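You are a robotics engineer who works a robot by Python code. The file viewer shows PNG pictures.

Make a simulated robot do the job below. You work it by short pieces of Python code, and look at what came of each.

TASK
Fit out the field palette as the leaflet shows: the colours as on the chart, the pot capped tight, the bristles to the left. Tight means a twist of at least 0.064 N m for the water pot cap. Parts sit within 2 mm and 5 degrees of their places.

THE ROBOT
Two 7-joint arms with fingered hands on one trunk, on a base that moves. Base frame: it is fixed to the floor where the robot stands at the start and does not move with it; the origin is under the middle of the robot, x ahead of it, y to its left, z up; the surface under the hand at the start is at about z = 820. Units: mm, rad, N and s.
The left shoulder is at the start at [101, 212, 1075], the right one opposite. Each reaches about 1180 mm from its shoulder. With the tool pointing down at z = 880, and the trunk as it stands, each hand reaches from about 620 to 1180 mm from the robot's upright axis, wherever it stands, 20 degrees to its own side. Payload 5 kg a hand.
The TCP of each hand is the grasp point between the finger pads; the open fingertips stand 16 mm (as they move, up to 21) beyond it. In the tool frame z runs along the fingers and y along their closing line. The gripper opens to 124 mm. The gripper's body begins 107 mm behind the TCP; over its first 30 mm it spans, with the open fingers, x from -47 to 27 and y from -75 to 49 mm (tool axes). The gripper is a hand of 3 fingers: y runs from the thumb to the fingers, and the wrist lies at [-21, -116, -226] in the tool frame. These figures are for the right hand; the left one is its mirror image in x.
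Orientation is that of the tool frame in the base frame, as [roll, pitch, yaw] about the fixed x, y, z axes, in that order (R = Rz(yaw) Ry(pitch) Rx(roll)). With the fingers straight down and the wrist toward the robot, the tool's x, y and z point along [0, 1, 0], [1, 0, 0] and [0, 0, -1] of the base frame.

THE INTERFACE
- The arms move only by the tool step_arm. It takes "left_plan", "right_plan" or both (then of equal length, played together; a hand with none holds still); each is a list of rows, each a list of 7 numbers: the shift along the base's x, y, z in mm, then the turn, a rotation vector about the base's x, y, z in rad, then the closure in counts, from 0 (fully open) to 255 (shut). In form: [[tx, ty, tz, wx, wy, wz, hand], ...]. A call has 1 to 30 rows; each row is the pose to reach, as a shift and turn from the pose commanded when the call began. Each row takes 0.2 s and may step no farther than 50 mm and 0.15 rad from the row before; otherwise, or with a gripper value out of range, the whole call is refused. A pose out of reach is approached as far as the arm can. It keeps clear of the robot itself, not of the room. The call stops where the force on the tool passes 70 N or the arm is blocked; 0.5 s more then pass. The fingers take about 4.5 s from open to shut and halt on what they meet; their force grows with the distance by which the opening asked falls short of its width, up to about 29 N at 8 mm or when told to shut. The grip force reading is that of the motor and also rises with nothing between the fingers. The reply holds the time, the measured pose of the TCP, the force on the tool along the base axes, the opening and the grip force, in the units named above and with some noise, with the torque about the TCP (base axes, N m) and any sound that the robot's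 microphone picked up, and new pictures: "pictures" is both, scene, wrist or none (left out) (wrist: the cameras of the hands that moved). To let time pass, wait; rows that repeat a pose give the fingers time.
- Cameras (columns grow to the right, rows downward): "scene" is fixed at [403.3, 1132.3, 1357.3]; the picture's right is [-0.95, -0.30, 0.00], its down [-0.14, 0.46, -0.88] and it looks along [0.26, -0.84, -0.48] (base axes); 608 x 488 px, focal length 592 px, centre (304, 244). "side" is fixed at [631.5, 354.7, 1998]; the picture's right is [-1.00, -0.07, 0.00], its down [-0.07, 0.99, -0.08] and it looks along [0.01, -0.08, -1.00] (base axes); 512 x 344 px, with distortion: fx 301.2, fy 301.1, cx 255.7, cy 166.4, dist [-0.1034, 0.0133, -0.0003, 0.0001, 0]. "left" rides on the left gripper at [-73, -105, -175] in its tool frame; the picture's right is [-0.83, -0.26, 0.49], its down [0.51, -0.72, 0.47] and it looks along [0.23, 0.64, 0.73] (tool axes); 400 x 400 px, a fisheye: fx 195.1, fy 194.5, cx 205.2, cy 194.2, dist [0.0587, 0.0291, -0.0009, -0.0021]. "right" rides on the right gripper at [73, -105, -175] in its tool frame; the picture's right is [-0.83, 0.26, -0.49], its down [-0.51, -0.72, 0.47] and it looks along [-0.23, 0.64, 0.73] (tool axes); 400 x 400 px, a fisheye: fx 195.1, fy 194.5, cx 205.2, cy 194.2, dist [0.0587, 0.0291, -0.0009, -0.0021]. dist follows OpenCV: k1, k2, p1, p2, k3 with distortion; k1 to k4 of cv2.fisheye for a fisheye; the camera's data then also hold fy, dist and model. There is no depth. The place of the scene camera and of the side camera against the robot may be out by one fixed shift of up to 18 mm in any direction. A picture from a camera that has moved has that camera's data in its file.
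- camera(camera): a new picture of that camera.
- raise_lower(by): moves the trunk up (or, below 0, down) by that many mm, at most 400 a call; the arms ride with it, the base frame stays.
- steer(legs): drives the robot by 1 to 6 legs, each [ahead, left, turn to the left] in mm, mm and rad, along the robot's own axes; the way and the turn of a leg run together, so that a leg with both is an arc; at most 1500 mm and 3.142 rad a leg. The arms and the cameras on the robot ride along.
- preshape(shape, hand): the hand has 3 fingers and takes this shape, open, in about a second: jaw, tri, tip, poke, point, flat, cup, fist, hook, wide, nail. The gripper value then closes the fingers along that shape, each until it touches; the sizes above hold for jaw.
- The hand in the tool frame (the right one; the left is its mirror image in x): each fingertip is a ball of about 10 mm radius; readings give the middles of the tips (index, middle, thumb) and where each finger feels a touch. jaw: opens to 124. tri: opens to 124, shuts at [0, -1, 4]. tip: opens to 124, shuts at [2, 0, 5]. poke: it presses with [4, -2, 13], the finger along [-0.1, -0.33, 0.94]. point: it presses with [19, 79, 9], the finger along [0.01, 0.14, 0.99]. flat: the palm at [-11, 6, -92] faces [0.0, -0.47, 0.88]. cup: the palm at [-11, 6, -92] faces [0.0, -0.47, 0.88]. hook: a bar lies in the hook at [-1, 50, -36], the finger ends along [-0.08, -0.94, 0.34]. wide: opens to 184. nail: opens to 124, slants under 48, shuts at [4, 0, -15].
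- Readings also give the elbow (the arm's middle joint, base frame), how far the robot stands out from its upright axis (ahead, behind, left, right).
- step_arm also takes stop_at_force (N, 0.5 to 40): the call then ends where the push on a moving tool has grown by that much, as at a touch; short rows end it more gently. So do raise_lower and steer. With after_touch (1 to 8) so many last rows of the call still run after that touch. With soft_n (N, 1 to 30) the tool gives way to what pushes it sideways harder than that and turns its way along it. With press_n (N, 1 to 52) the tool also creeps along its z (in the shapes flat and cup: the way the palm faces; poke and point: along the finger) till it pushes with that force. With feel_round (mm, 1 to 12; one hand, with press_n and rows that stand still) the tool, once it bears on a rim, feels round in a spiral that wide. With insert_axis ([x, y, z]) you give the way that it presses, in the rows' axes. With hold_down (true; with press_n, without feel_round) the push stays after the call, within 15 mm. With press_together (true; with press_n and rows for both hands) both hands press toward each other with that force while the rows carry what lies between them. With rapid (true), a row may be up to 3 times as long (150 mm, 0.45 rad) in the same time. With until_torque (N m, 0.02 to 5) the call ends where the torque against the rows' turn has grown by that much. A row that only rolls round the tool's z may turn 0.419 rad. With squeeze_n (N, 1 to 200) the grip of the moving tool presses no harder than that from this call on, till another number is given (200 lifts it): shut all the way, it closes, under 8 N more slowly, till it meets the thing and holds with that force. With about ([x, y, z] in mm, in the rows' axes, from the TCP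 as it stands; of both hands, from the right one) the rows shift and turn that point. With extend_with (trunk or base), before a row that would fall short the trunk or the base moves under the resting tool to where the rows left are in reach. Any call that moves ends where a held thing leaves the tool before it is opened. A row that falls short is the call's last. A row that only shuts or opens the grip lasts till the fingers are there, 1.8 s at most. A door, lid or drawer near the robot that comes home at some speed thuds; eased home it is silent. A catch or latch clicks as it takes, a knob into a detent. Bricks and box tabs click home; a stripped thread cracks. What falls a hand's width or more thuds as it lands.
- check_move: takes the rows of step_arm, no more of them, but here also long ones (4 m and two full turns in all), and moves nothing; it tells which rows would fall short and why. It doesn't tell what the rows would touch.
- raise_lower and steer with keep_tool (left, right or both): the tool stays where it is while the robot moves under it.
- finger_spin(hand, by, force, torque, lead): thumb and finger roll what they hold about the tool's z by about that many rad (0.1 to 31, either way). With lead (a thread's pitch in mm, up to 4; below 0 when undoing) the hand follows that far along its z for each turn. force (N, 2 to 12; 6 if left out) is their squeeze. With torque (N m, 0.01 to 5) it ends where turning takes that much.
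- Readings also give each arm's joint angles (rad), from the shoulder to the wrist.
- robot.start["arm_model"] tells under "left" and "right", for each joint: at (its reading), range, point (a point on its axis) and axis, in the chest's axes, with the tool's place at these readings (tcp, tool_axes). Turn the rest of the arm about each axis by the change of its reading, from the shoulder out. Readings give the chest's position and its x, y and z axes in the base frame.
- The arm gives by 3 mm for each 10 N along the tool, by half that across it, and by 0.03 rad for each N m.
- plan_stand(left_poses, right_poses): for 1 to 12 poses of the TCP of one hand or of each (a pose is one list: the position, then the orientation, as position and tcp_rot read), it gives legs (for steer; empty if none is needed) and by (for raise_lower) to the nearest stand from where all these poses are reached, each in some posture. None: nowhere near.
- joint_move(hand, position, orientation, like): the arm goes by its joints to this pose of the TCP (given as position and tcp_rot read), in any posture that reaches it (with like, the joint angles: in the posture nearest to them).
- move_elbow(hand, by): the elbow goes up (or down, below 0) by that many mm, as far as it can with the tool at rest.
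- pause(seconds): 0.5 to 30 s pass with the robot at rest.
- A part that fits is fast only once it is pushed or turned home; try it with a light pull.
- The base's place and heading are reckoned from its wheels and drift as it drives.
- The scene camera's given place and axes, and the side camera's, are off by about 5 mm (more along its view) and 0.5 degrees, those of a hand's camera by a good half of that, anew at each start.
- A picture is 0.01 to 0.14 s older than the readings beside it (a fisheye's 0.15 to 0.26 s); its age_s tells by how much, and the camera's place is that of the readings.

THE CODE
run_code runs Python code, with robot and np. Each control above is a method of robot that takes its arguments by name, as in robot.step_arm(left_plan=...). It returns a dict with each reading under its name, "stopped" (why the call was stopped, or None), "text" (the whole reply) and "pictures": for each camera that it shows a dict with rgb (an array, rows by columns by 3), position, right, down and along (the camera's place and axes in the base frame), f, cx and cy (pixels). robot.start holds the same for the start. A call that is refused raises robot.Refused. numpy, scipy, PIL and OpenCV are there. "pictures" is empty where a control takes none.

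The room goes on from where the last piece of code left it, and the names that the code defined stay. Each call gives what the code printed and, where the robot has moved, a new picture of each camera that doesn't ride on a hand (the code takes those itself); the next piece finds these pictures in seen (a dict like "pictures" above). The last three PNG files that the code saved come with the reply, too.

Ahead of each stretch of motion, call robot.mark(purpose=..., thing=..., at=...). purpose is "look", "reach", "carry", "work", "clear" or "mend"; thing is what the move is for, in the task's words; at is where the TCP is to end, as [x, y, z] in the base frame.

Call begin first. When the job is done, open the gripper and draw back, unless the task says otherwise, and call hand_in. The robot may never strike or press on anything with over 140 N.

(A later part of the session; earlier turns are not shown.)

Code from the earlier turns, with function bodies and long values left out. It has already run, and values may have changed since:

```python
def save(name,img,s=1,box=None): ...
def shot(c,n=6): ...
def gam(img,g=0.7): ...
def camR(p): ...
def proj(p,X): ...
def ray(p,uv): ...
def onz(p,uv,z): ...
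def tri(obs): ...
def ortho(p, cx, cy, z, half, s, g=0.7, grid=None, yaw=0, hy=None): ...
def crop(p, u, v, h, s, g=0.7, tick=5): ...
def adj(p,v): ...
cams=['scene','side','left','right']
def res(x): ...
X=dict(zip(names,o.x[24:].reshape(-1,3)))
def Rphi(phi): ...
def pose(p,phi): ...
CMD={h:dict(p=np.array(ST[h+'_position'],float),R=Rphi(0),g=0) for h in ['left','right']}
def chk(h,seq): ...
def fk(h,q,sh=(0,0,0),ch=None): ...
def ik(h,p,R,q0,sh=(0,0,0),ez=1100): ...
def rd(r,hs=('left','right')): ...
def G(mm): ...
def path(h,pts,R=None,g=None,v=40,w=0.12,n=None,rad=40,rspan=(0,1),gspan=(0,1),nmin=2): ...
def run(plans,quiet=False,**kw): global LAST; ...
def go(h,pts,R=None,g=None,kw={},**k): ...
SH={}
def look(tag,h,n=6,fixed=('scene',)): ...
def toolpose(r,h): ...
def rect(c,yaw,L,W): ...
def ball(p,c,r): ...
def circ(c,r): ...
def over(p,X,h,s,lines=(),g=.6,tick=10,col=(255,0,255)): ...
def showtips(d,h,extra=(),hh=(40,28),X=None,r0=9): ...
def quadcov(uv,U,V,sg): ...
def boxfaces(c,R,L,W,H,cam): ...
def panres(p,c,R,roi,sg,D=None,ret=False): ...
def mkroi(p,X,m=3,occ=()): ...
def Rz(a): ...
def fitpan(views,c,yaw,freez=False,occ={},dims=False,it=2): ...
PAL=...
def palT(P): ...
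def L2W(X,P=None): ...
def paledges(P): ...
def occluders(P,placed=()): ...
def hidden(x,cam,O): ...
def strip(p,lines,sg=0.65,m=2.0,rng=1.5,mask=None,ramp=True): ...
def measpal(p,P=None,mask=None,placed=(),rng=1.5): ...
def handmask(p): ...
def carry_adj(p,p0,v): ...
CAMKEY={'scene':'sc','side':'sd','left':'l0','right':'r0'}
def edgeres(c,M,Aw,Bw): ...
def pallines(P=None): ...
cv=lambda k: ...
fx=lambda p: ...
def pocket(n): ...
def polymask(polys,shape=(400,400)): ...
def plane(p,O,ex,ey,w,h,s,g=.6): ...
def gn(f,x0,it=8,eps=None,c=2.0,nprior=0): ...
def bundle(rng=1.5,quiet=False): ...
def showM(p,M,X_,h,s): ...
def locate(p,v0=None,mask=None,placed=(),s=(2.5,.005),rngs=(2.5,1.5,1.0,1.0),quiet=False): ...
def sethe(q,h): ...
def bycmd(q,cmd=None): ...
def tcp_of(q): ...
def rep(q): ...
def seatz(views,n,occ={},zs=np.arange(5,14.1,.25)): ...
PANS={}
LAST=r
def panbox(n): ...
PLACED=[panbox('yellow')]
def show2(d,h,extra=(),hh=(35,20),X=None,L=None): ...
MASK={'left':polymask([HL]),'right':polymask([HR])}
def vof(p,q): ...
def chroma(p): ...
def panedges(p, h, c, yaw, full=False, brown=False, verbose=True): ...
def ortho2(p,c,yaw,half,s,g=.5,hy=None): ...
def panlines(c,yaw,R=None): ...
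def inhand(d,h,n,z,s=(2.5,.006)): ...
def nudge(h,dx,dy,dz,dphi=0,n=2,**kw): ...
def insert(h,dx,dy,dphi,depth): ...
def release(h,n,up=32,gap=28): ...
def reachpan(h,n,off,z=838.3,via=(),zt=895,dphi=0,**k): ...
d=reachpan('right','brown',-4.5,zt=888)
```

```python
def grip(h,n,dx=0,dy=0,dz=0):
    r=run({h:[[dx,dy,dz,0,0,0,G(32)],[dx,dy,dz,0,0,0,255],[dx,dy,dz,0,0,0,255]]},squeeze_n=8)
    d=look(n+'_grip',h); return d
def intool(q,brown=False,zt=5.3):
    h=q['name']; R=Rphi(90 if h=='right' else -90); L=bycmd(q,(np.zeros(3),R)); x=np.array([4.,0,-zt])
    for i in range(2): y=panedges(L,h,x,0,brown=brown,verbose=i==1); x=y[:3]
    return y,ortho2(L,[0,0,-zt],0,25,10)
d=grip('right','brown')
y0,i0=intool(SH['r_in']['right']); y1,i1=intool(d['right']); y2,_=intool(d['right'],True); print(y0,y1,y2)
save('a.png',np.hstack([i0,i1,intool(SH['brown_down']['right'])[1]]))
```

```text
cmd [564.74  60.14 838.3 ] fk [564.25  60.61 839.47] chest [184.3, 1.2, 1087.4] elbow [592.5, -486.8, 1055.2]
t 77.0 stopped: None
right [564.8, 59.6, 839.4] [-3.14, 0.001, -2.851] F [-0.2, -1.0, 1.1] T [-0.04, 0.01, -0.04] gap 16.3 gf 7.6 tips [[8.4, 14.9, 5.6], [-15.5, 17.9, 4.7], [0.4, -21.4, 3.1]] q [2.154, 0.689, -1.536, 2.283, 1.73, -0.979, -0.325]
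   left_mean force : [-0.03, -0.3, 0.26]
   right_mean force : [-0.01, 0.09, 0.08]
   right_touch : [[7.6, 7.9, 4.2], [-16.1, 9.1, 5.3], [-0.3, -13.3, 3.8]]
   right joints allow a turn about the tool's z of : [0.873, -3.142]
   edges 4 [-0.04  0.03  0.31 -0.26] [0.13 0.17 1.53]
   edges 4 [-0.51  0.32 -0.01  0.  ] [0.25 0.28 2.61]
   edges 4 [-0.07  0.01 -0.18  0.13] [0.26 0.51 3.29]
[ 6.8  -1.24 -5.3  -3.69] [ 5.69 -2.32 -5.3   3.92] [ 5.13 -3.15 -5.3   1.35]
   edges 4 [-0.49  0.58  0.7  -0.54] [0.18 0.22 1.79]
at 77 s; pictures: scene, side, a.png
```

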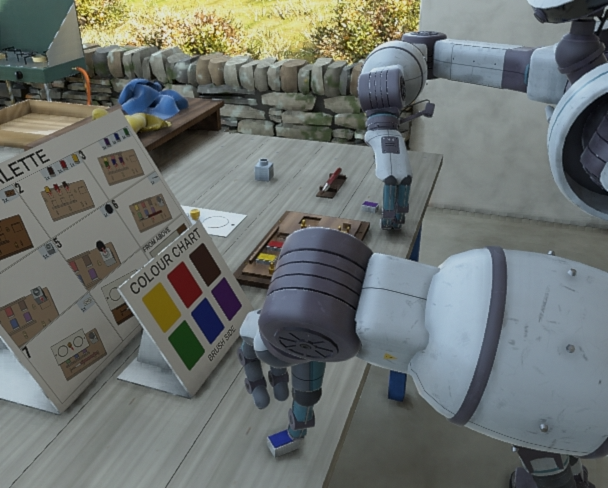

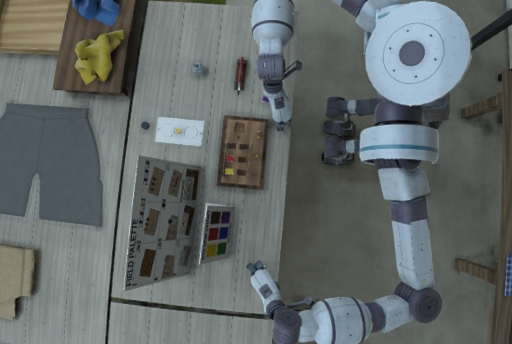

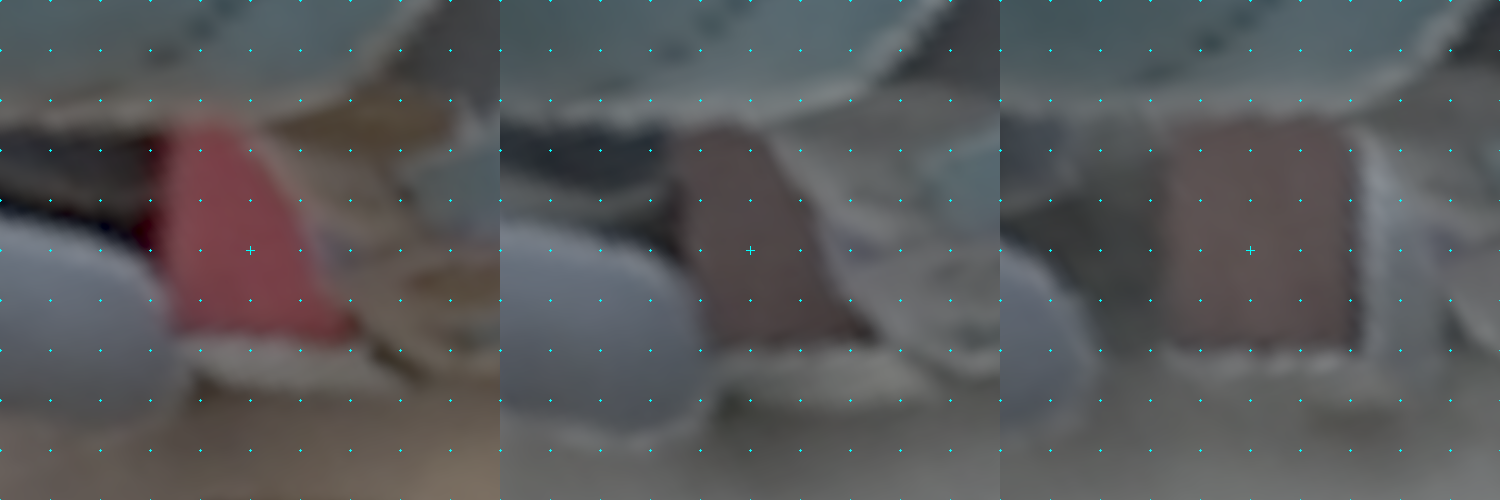

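```python
def carrypan(h,n,y,bias=(0,0),z=859,via=(),zt=897):
    a=PAL['yaw']-y[3]; phi=(90 if h=='right' else -90)+a
    T=pocket(n)-Rz(a)@[y[0],y[1],0]+[bias[0],bias[1],0]; T[2]=z
    robot.mark(purpose='carry',thing=n+' pan',at=[float(T[0]),float(T[1]),854])
    c=CMD[h]['p']
    r=go(h,[[c[0],c[1],zt]]+list(via)+[[T[0],T[1],zt],T],phi,v=34,rad=30,rspan=(.12,.88))
    d=look(n+'_over',h); L,x=inhand(d,h,n,z-843.2); return d,L,x
d,L,x=carrypan('right','brown',[5.4,-2.9,0,3.0],(.4,.1))
print(panedges(L,'right',x[:3],PAL['yaw'])-np.r_[pocket('brown'),PAL['yaw']])
```

```text
cmd [736.82 192.6  859.  ] fk [739.51 193.01 858.  ] chest [185.2, 1.1, 1088.0] elbow [656.6, -356.8, 1078.6]
t 79.6 stopped: None
right [737.2, 193.0, 857.5] [-3.139, -0.001, 3.073] F [-0.2, 0.3, -0.2] T [-0.03, -0.02, -0.05] gap 15.8 gf 8.3 tips [[8.3, 15.2, 5.0], [-15.5, 17.9, 4.7], [0.3, -20.7, 4.2]] q [2.218, 0.384, -1.562, 1.82, 1.628, -0.941, -0.079]
   right_touch : [[7.6, 7.6, 5.2], [-15.6, 9.0, 3.3], [0.4, -13.4, 4.2]]
   right joints allow a turn about the tool's z of : [2.967, -2.967]
locate 44 0.52 [ 2.43  1.18 -1.11] [-0.1   0.47  0.22]
tcp by camera [737.4  193.75 857.08] tilt [-0.47 -0.11] phi 86.22
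   edges 4 [-0.4   0.13  0.23 -0.18] [0.36 0.34 3.56]
pan offset [ 0.51  0.28 15.8 ] yaw 0.18
   edges 4 [-0.44  1.34  0.3  -0.37] [0.24 0.45 2.85]
[-1.95  0.52 15.8   2.35]
at 80 s; pictures: scene, side, a.png
```

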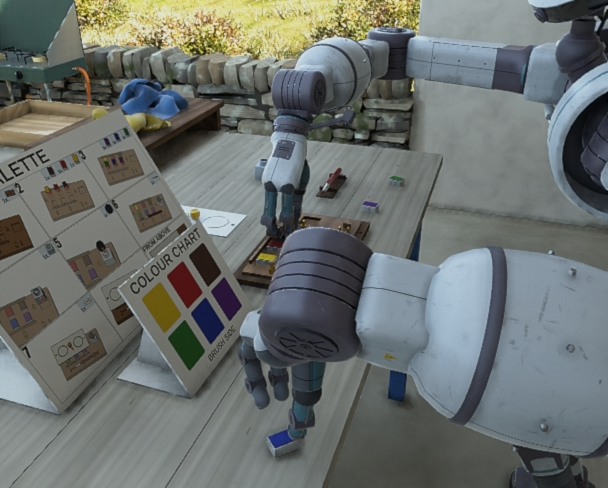

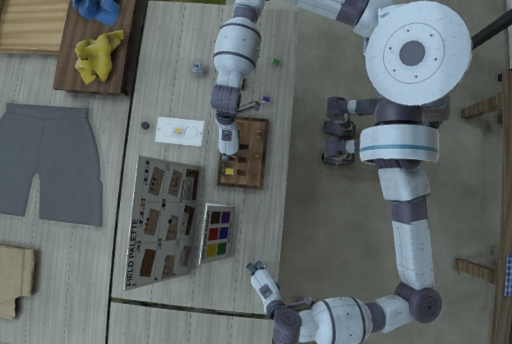

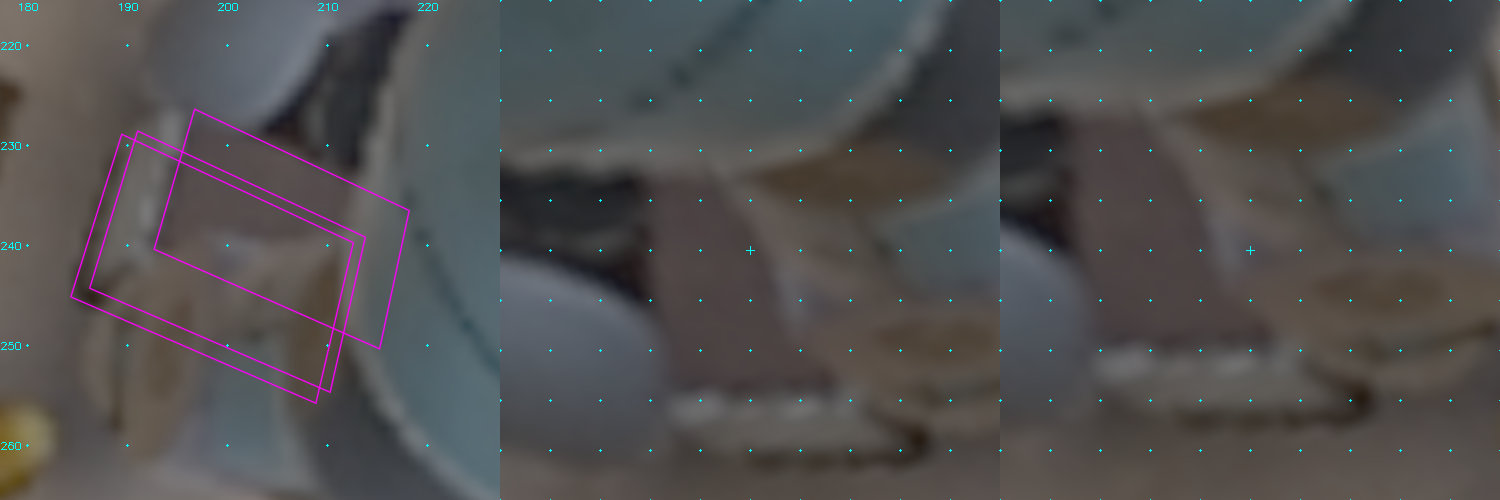

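```python
r=insert('right',-.2,-.1,0,6.3)
d=look('brown_in','right'); L,x=inhand(d,'right','brown',11.5)
```

```text
cmd [736.62 192.5  852.7 ] fk [737.08 193.71 855.13] chest [184.9, 0.9, 1088.1] elbow [657.7, -355.0, 1077.0]
t 81.4 stopped: None
right [736.4, 193.0, 855.5] [3.139, -0.002, 3.07] F [0.1, -0.6, 6.2] T [0.05, 0.06, -0.02] gap 15.1 gf 7.8 tips [[8.5, 13.6, 5.1], [-15.8, 16.9, 3.8], [-0.3, -23.1, 4.0]] q [2.211, 0.386, -1.562, 1.826, 1.62, -0.934, -0.073]
   left_mean force : [0.23, -0.04, -0.21]
   right_mean force : [1.06, -0.98, 5.4]
   right_touch : [[9.7, 10.9, 9.8], [-16.0, 9.7, 4.1], [1.2, -15.1, 6.1]]
   right joints allow a turn about the tool's z of : [2.967, -2.967]
locate 46 0.52 [1.29 0.37 1.73] [0.24 0.51 0.06]
tcp by camera [736.24 193.69 854.17] tilt [-0.51  0.24] phi 86.06
   edges 4 [-0.21  0.07 -0.02  0.02] [0.39 0.42 3.71]
pan offset [-0.23  0.51 11.5 ] yaw 0.69
at 81 s; pictures: scene, side, a.png
```

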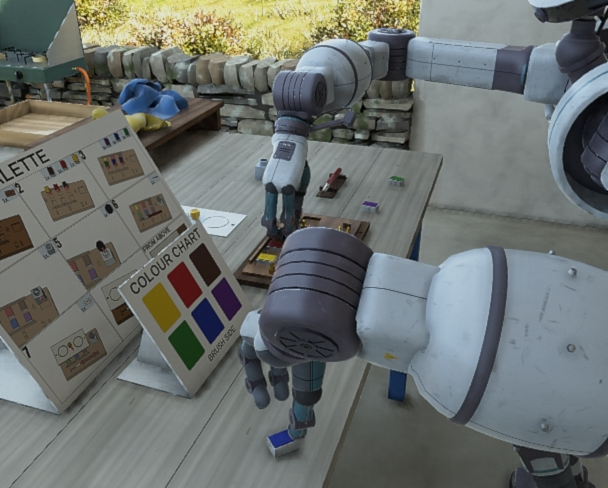

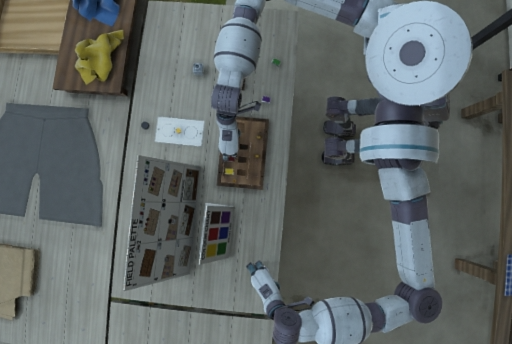

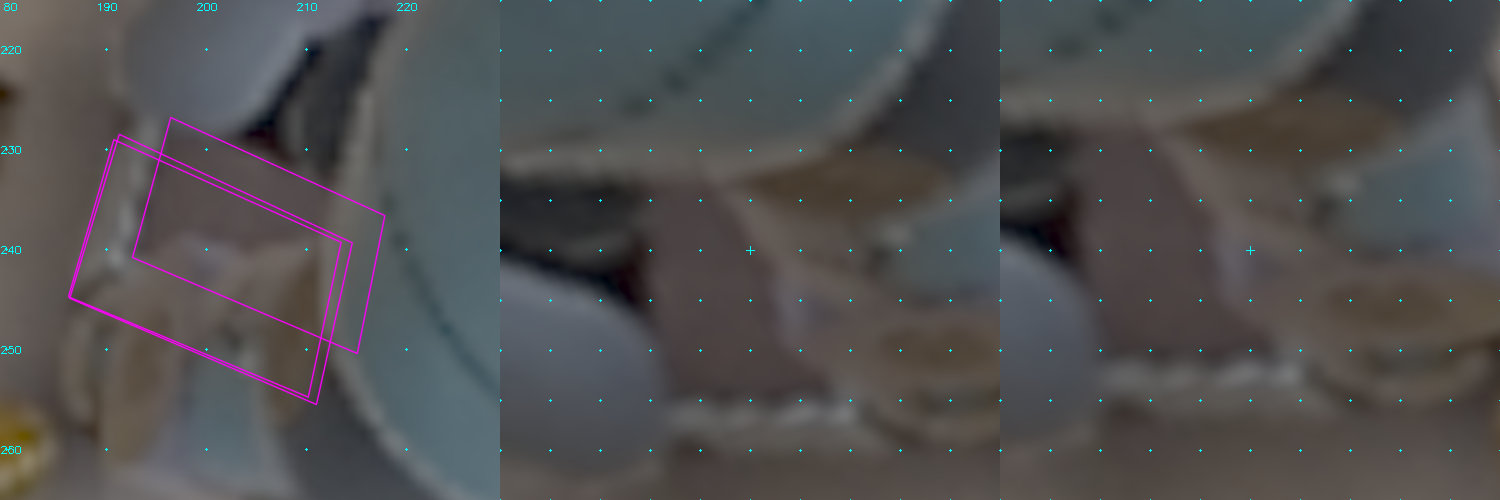

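```python
def release(h,n,up=32,gap=28,dy=0):
    c=CMD[h]['p']; robot.mark(purpose='clear',thing=n+' pan',at=(c+[0,0,up]).tolist())
    r=run({h:[[0,0,1.8,0,0,0,255],[0,dy/2,1.8,0,0,0,G(gap)],[0,dy,7,0,0,0,G(gap)],[0,dy,18,0,0,0,G(gap)],[0,dy,up,0,0,0,G(gap+4)]]})
    d=look(n+'_rel',h); PLACED.append(panbox(n))
    L=locate(bycmd(d[h]),mask=MASK[h],placed=PLACED,rngs=(3,2,1.5,1,1)); c=pocket(n)
    ex=[rect(c,PAL['yaw'],32.8,21.9),rect(c+[0,0,8],PAL['yaw'],29,18)]
    save('a.png',np.hstack([over(L,c+[0,0,5],25,10,ex,g=.45),ortho2(L,c+[0,0,8],PAL['yaw'],25,10),over(fx(d['scene']),c+[0,0,5],25,10,ex)]))
    return d,L
d,L=release('right','brown',gap=30,dy=-2)
```

```text
cmd [736.62 190.5  884.7 ] fk [737.49 191.1  883.79] chest [185.3, 1.0, 1088.0] elbow [653.1, -360.0, 1089.7]
t 82.9 stopped: None
right [736.4, 191.5, 883.8] [-3.14, 0.0, 3.071] F [0.3, -0.1, -0.2] T [0.01, -0.01, 0.02] gap 32.2 gf 0.0 tips [[9.0, 27.3, 5.1], [-15.6, 26.9, 5.3], [0.3, -28.3, 3.8]] q [2.236, 0.389, -1.529, 1.826, 1.653, -0.972, -0.075]
   right joints allow a turn about the tool's z of : [2.967, -2.967]
locate 49 0.67 [ 1.84  0.53 -2.5 ] [0.05 0.5  0.13]
at 83 s; pictures: scene, side, a.png
```

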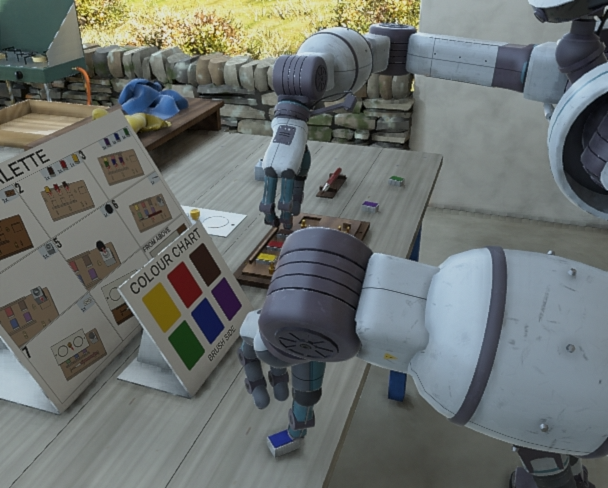

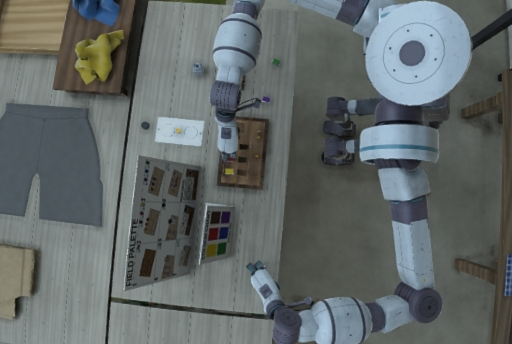

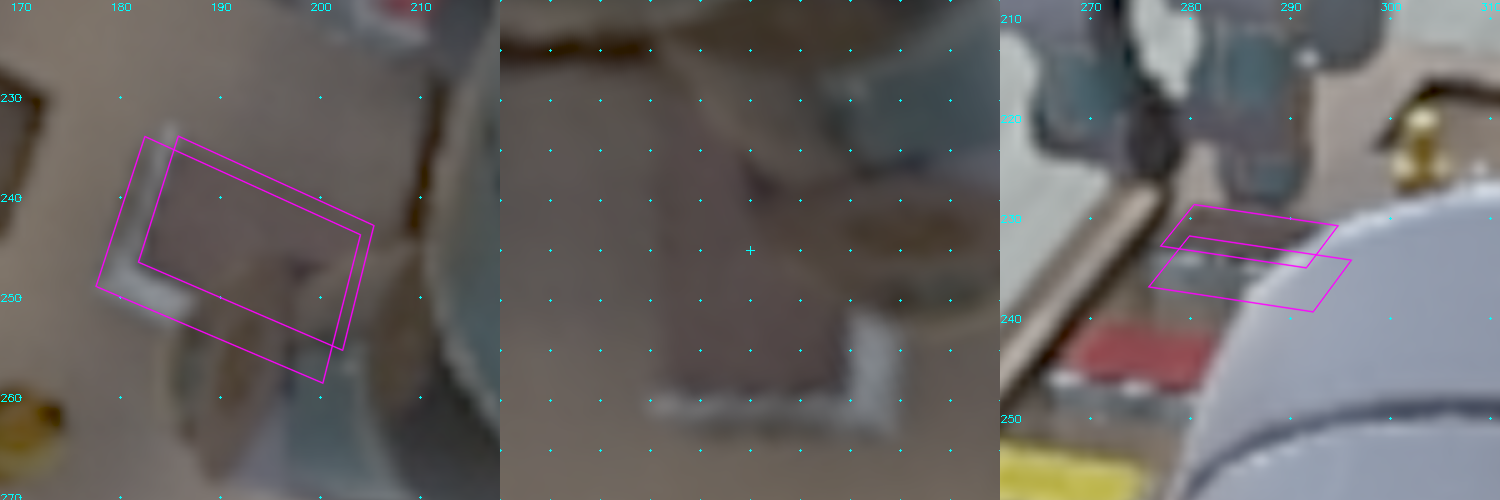

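```python
P_=PANS['green']; r=chk('right',[((589,-162,890),67.6),((589,-162,838),67.6)])
if 'every row' in r['text']:
    d=reachpan('right','green',-2.5,zt=890)
    print(intool(d['right'])[0])
```

```text
every row is in reach
right fingertips at the last pose, as now bent (base frame): [[591.0, -134.0, 833.0], [614.0, -143.0, 833.0], [578.0, -188.0, 834.0]]
cmd [ 588.88 -162.24  838.3 ] fk [ 592.22 -162.63  837.88] chest [185.8, 0.4, 1087.1] elbow [354.4, -665.2, 1070.5]
t 86.3 stopped: None
right [591.1, -163.3, 838.6] [3.14, -0.004, 2.746] F [-0.4, 0.5, 0.0] T [-0.02, 0.01, 0.01] gap 36.3 gf 0.1 tips [[9.4, 28.5, 5.2], [-15.4, 28.3, 4.9], [0.0, -28.7, 3.7]] q [2.21, 1.325, -1.604, 2.471, 1.569, -0.902, -0.037]
   right joints allow a turn about the tool's z of : [0.0, -3.491]
   edges 4 [-0.08  0.07 -0.07  0.07] [0.13 0.16 1.38]
[ 3.37 -2.82 -5.3   2.55]
at 86 s; pictures: scene, side, a.png
```

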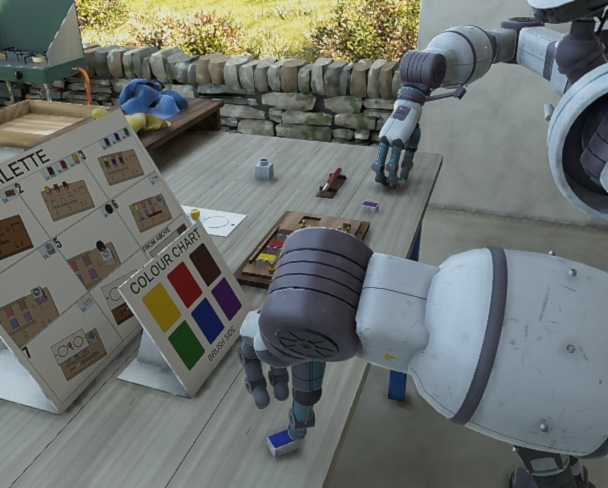

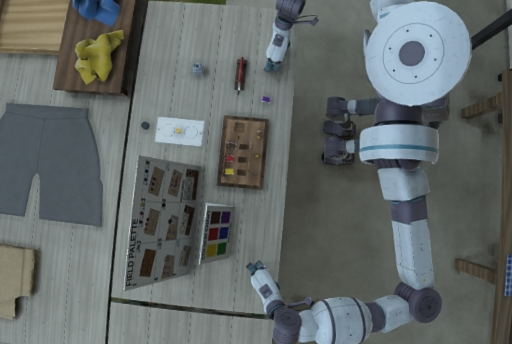

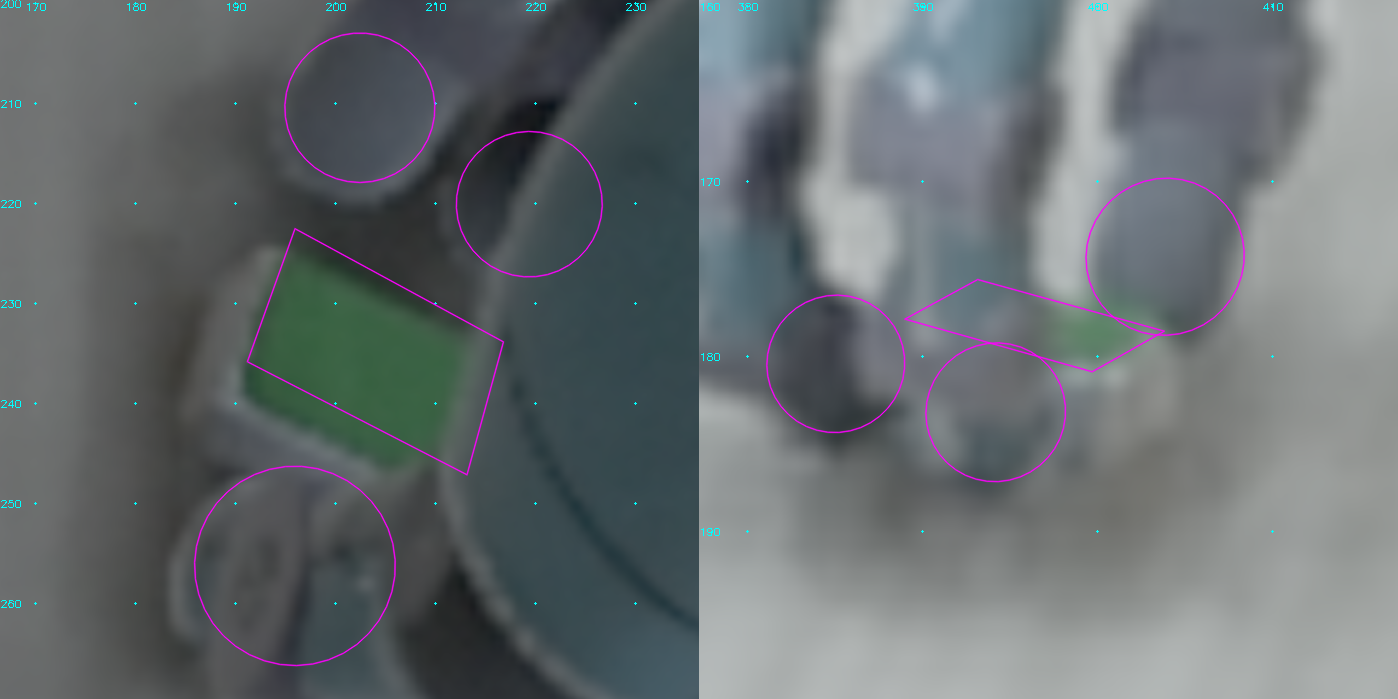

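```python
d=grip('right','green',-.7,-1.7,.2)
y,im=intool(d['right']); print(y); save('b.png',im)
t=LAST.get('right_touch')
if t and all(k is not None for k in t) and 14<LAST['right_finger_gap']<22:
    d,L,x=carrypan('right','green',y,(.3,0))
```

```text
cmd [ 588.18 -163.94  838.5 ] fk [ 591.6  -163.88  838.8 ] chest [185.8, 0.4, 1087.2] elbow [350.2, -667.4, 1071.5]
t 88.5 stopped: None
right [590.0, -163.5, 837.8] [3.14, -0.004, 2.746] F [0.3, 0.2, -0.4] T [-0.01, 0.0, -0.03] gap 16.7 gf 7.9 tips [[8.8, 15.1, 5.3], [-16.1, 17.8, 3.6], [-0.3, -19.1, 3.5]] q [2.21, 1.33, -1.602, 2.473, 1.571, -0.902, -0.04]
   left_mean force : [0.12, -0.35, -0.04]
   right_mean force : [0.2, 0.11, 0.38]
   right_touch : [[7.9, 8.7, 5.3], [-16.3, 9.6, 3.7], [0.1, -12.5, 4.5]]
   right joints allow a turn about the tool's z of : [0.0, -3.491]
   edges 4 [-0.19  0.18 -0.21  0.18] [0.14 0.2  1.61]
[ 4.35  0.05 -5.3   5.54]
cmd [693.61 289.91 859.  ] fk [691.63 292.18 858.31] chest [183.6, 1.1, 1087.8] elbow [677.0, -269.3, 1089.3]
t 92.7 stopped: None
right [692.7, 291.4, 859.1] [-3.141, 0.003, 3.028] F [-0.6, 0.0, 0.7] T [0.04, -0.04, 0.01] gap 16.6 gf 8.1 tips [[8.8, 15.1, 5.3], [-16.1, 17.8, 3.6], [0.7, -19.9, 3.8]] q [2.241, 0.195, -1.585, 1.794, 1.487, -0.92, 0.18]
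   right_touch : [[8.2, 9.7, 3.8], [-16.3, 10.1, 3.8], [1.2, -11.8, 3.9]]
   right joints allow a turn about the tool's z of : [2.793, -2.967]
locate 30 1.7 [-0.77  2.    1.66] [-0.18  0.07 -0.12]
tcp by camera [692.84 291.19 860.26] tilt [-0.07 -0.18] phi 83.33
   edges 4 [-0.41  0.44  0.74 -0.58] [0.17 0.21 1.71]
pan offset [-0.47  1.97 15.8 ] yaw -0.91
at 93 s; pictures: scene, side, b.png, a.png
```

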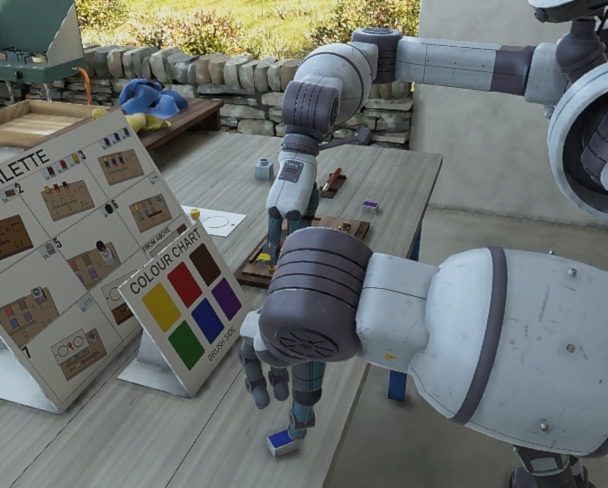

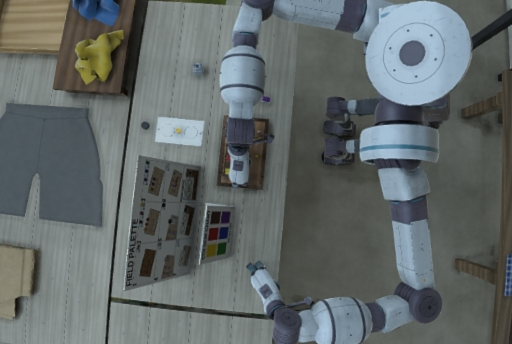

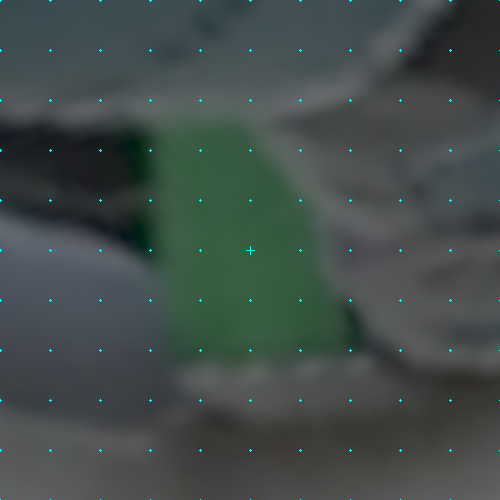

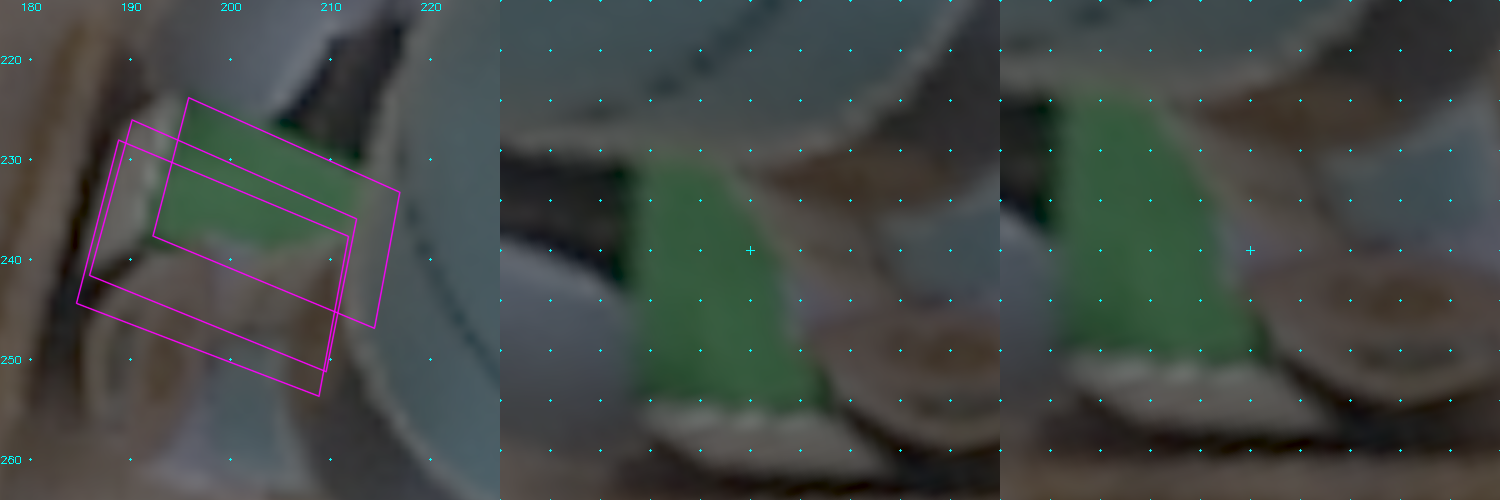

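```python
q=bycmd(d['right'])
L2=locate(q,v0=vof(q,L),mask=MASK['right'],placed=PLACED,rngs=(2,1.5,1.5,1.2,1,1,1),s=(2.5,.006)); rep(L2)
L3=locate(q,mask=MASK['right'],placed=PLACED,rngs=(1.5,1.5,1.2,1,1,1),s=(2,.004)); rep(L3)
for L_ in (L2,L3): print(panedges(L_,'right',x[:3],PAL['yaw'])-np.r_[pocket('green'),PAL['yaw']])
save('a.png',showM(L2,L2['M'],(170,280),120,5.5))
```

```text
locate 30 1.37 [-0.79  2.26  1.65] [-0.26  0.06 -0.12]
tcp by camera [692.83 291.2  860.13] tilt [-0.06 -0.26] phi 83.33
locate 30 1.47 [-0.93  1.79  1.57] [-0.14  0.03 -0.1 ]
tcp by camera [692.76 291.14 860.3 ] tilt [-0.03 -0.14] phi 83.35
   edges 4 [-0.4   0.39  0.71 -0.58] [0.17 0.21 1.79]
[-0.5   1.9  15.8  -1.37]
   edges 4 [-0.39  0.43  0.73 -0.57] [0.17 0.21 1.73]
[-0.5   1.94 15.8  -1.02]
at 93 s; pictures: a.png
```

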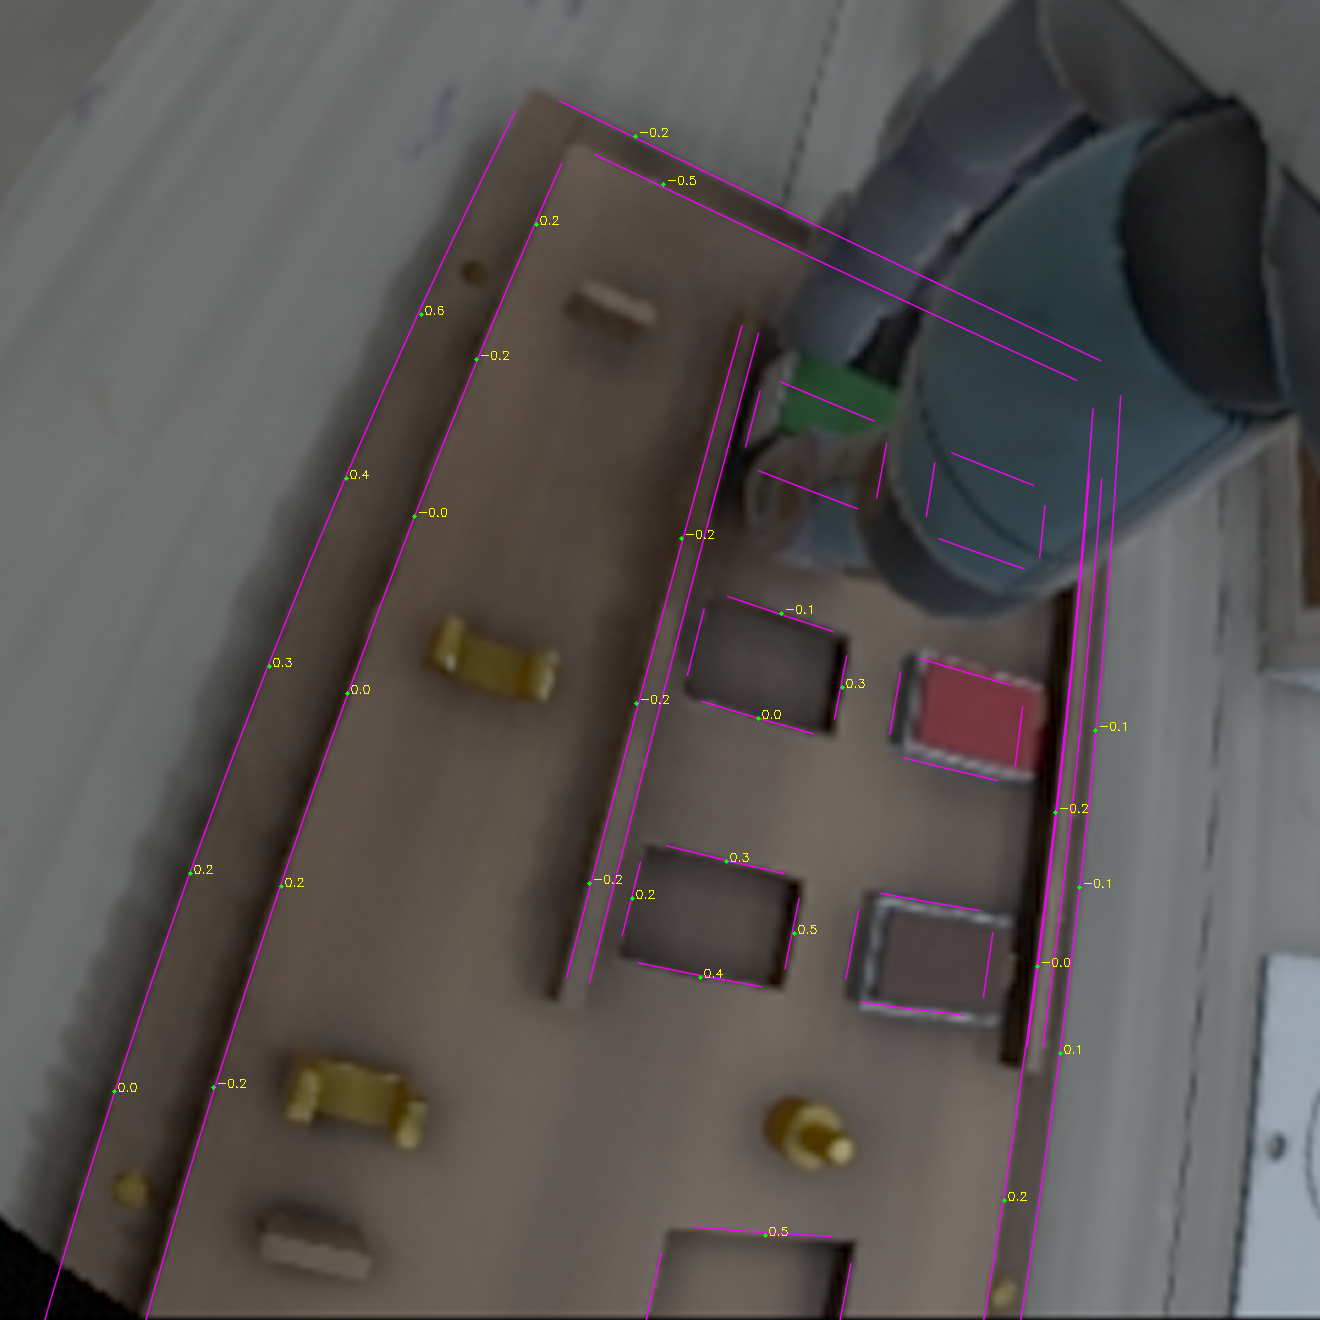

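```python
r=nudge('right',1.0,-1.6,-1,1.3,n=2)
d=look('green_over2','right'); L,x=inhand(d,'right','green',15)
```

```text
cmd [694.61 288.31 858.  ] fk [692.78 288.92 857.58] chest [183.5, 1.1, 1087.8] elbow [675.9, -273.2, 1087.0]
t 93.6 stopped: None
right [693.0, 287.7, 858.4] [-3.141, 0.003, 3.05] F [-1.2, -0.8, 1.9] T [0.05, -0.04, 0.05] gap 16.7 gf 7.8 tips [[8.8, 15.1, 5.3], [-16.1, 17.8, 3.6], [0.7, -19.9, 3.8]] q [2.234, 0.202, -1.58, 1.791, 1.506, -0.92, 0.14]
   right_touch : [[8.0, 8.1, 4.7], [-15.8, 10.2, 3.7], [1.1, -12.2, 3.7]]
   right joints allow a turn about the tool's z of : [2.967, -2.967]
locate 29 1.22 [-2.24  0.46 -0.74] [ 0.11 -0.32 -0.14]
tcp by camera [693.6  288.9  857.89] tilt [0.32 0.11] phi 84.61
   edges 4 [-0.36  0.31  0.59 -0.43] [0.17 0.22 1.91]
pan offset [-0.36 -1.08 15.  ] yaw -1.3
at 94 s; pictures: scene, side, a.png
```

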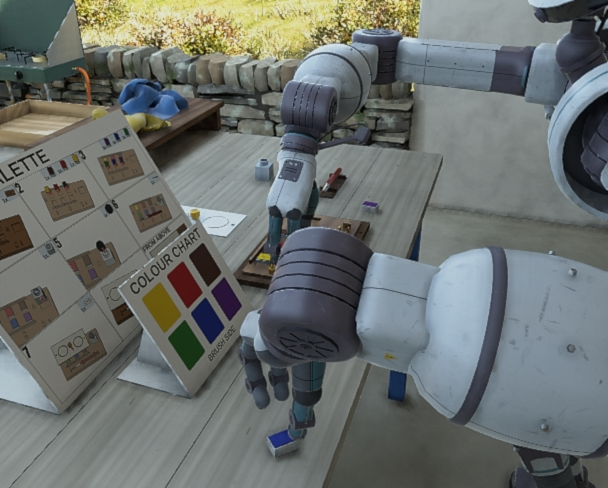

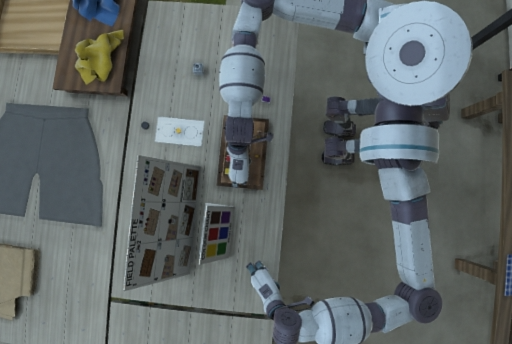

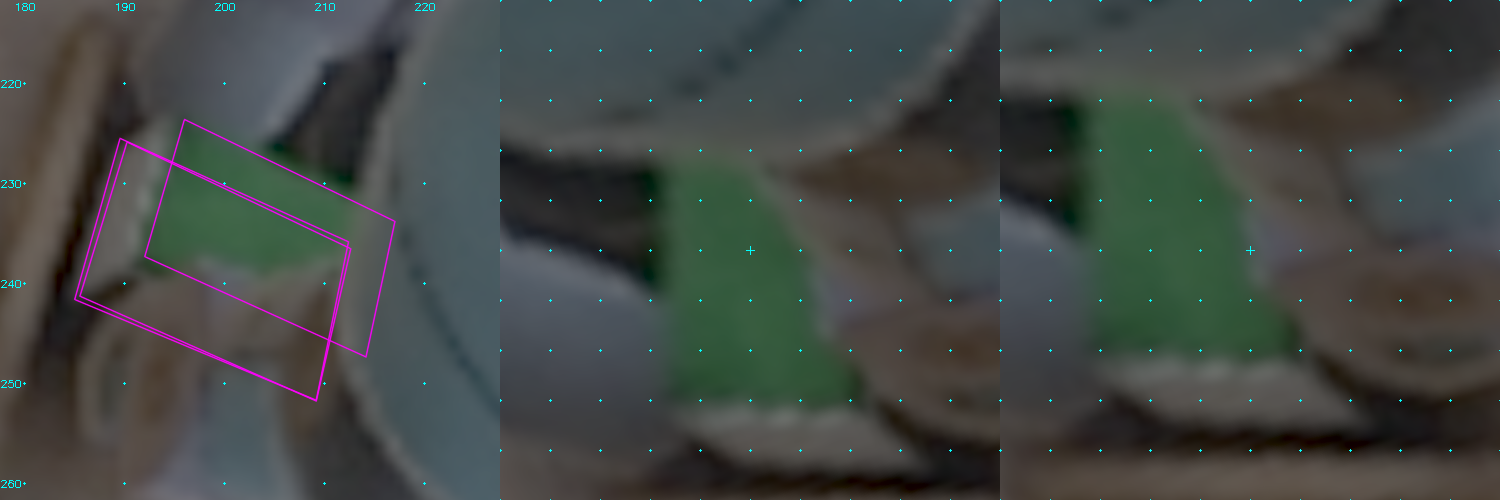

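```python
r=insert('right',.6,.6,1.0,5.3)
d=look('green_in','right'); L,x=inhand(d,'right','green',11.5)
```

```text
cmd [695.21 288.91 852.7 ] fk [694.29 289.75 856.41] chest [183.3, 0.6, 1088.4] elbow [676.1, -272.0, 1079.5]
t 95.3 stopped: None
right [694.9, 288.5, 855.2] [3.132, 0.002, 3.069] F [-4.0, -1.5, 7.1] T [0.17, -0.16, 0.1] gap 16.5 gf 7.9 tips [[8.8, 15.1, 5.3], [-15.0, 16.6, 4.4], [0.7, -19.9, 3.8]] q [2.222, 0.202, -1.574, 1.782, 1.518, -0.916, 0.101]
   left_mean force : [0.26, -0.33, 0.29]
   right_mean force : [-4.03, -1.42, 7.98]
   right_touch : [[8.8, 8.9, 4.8], [-23.9, 37.7, -0.8], [0.5, -11.7, 3.5]]
   right joints allow a turn about the tool's z of : [2.967, -2.967]
locate 28 1.04 [-1.4  -1.55  1.82] [ 0.4  -0.18  0.25]
tcp by camera [693.92 288.93 855.46] tilt [0.17 0.4 ] phi 86.0
   edges 4 [-0.05  0.05  0.3  -0.28] [0.19 0.21 1.83]
pan offset [ 0.4  -0.64 11.5 ] yaw -2.24
at 95 s; pictures: scene, side, a.png
```

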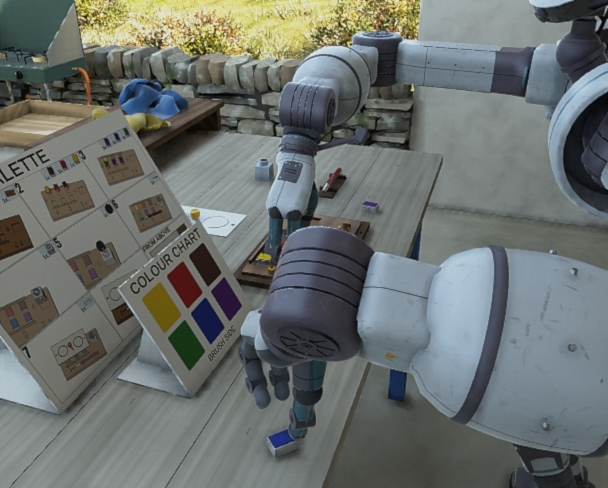

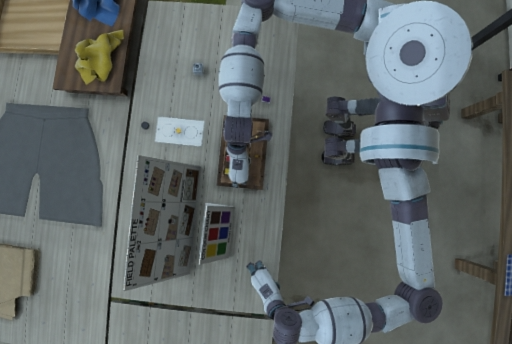

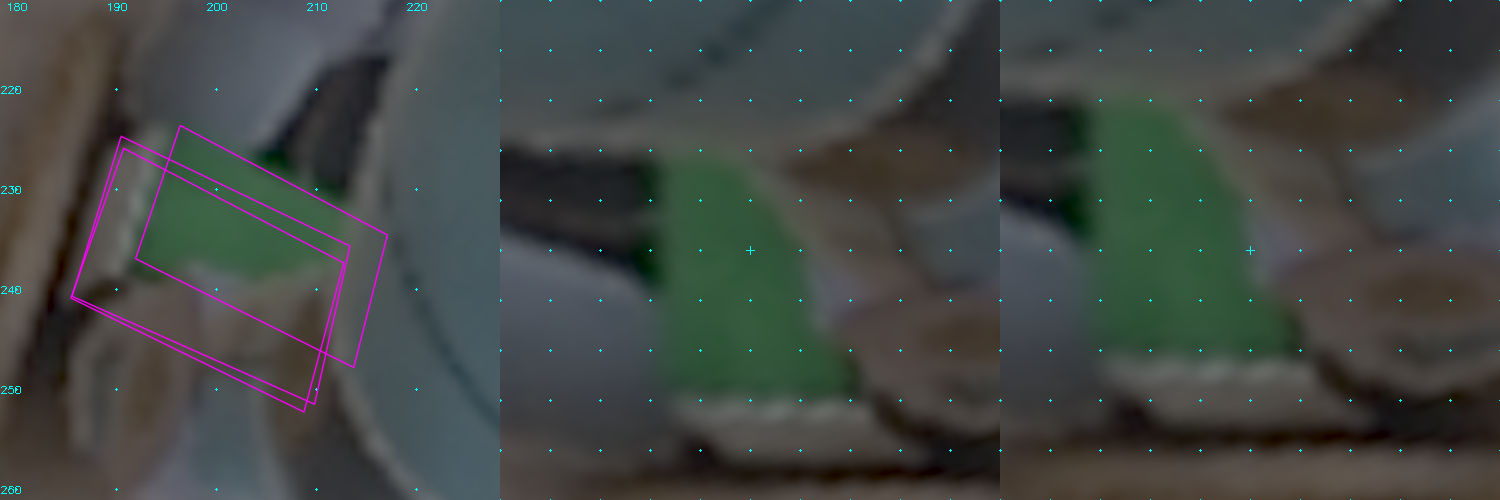

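```python
c=CMD['right']['p']; robot.mark(purpose='clear',thing='green pan',at=(c+[0,0,32]).tolist())
r=run({'right':[[0,.3,1.6,0,0,0.008,255],[-.4,-.8,1.8,0,0,0.008,G(26)],[-1,-1.6,7,0,0,0.008,G(26)],[-1,-1.6,18,0,0,0.008,G(26)],[-1,-1.6,32,0,0,0.008,G(32)]]})
def seatlook(h,n):
    d=look(n+'_rel',h)
    L=locate(bycmd(d[h]),mask=MASK[h],placed=PLACED+[panbox(n)],rngs=(3,2,1.5,1,1)); c=pocket(n)
    ex=[rect(c,PAL['yaw'],32.8,21.9),rect(c+[0,0,8],PAL['yaw'],29,18)]
    save('a.png',np.hstack([over(L,c+[0,0,5],25,10,ex,g=.45),ortho2(L,c+[0,0,8],PAL['yaw'],25,10),over(fx(d['scene']),c+[0,0,5],25,10,ex)]))
    return d,L
d,L=seatlook('right','green')
```

```text
cmd [694.21 287.31 884.7 ] fk [694.27 287.76 885.52] chest [183.3, 1.4, 1088.5] elbow [676.2, -271.2, 1100.3]
t 96.8 stopped: None
right [695.2, 286.3, 884.3] [-3.138, -0.003, 3.079] F [-0.3, -0.1, 0.8] T [-0.02, 0.04, 0.0] gap 29.8 gf 0.0 tips [[9.3, 24.8, 5.1], [-14.7, 25.1, 4.9], [0.6, -27.3, 3.0]] q [2.26, 0.202, -1.55, 1.775, 1.576, -0.949, 0.084]
   right joints allow a turn about the tool's z of : [3.142, -2.967]
locate 32 0.53 [ 0.11 -0.43 -0.76] [ 0.06 -0.08  0.14]
at 97 s; pictures: scene, side, a.png
```

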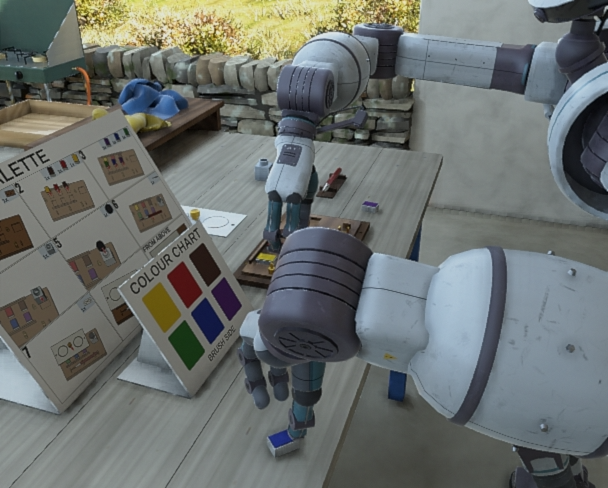

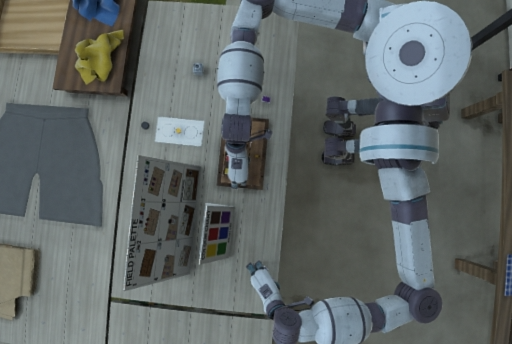

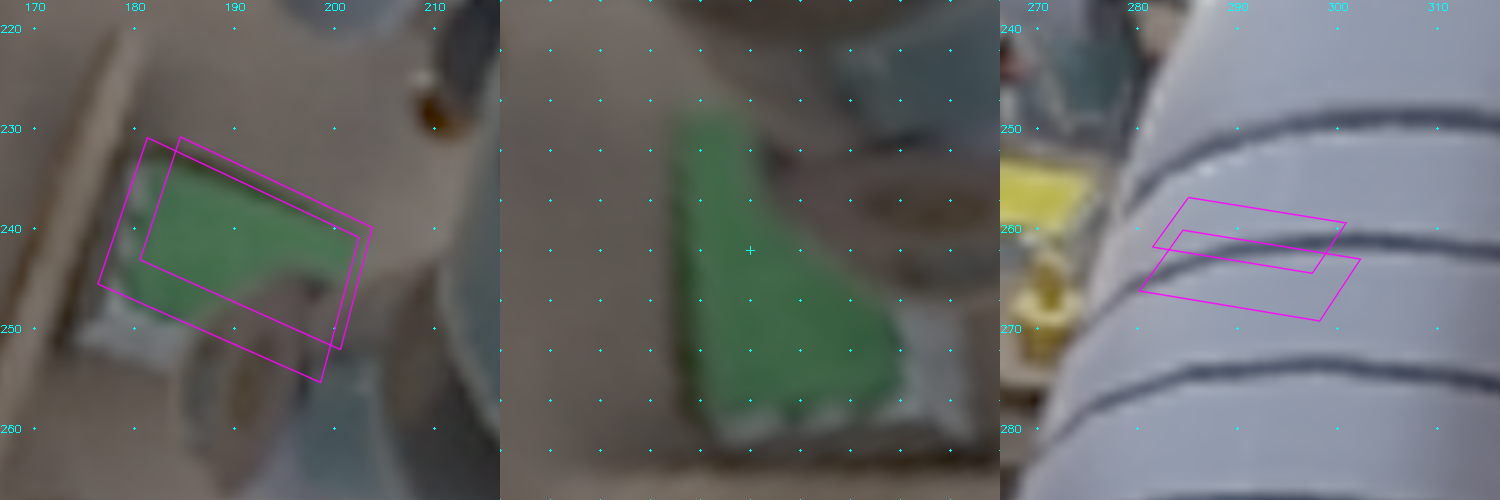

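```python
c=pocket('green')
for z in (13,11):
    x=np.r_[c+[-2.5,-6,z],7]
    for i in range(2): x=panedges(L,'right',x[:3],x[3],verbose=i==1)
    print(x[:3]-c,x[3]-PAL['yaw'])
    if z==13: xg=x
sd=fx(shot('side')); Lf=bycmd(dict(shot('left'),cmd=(CMD['left']['p'],CMD['left']['R'])))
save('a.png',np.hstack([over(L,c+[0,0,5],25,10,panlines(xg[:3],xg[3]),g=.45),ortho2(L,xg[:3],xg[3],25,10),over(Lf,c,20,12.5)]))
for k,ob in {'postL':[(cv('sc'),(271.1,260.6)),(cv('l2'),(229.5,255.5))],'postR':[(cv('sc'),(303,219.3)),(cv('l2'),(191.9,154.2)),(cv('r1'),(95.8,96.5)),(L2,(203.3,369.3))]}.items():
    w,e=tri([(a,np.array(b)) for a,b in ob]); t,R=palT(PAL); print(k,w,(w-t)@R,e)
```

```text
edges 4 [-0.17  0.16  0.28 -0.24] [0.18 0.18 1.6 ]
[-2.36 -5.67 13.  ] 7.379432505599601
   edges 4 [-0.11  0.1   0.21 -0.17] [0.17 0.18 1.61]
[-1.73 -4.69 11.  ] 7.235105431027266
postL [719.45 327.52 862.9 ] [-1.72 88.15 25.54] [[0.3, 0.1], [-0.4, 0.3]]
postR [718.4  155.18 858.53] [  0.26 -84.17  21.17] [[0.1, 0.0], [-0.4, 0.4], [-0.5, -0.2], [0.2, -0.5]]
at 97 s; pictures: a.png
```

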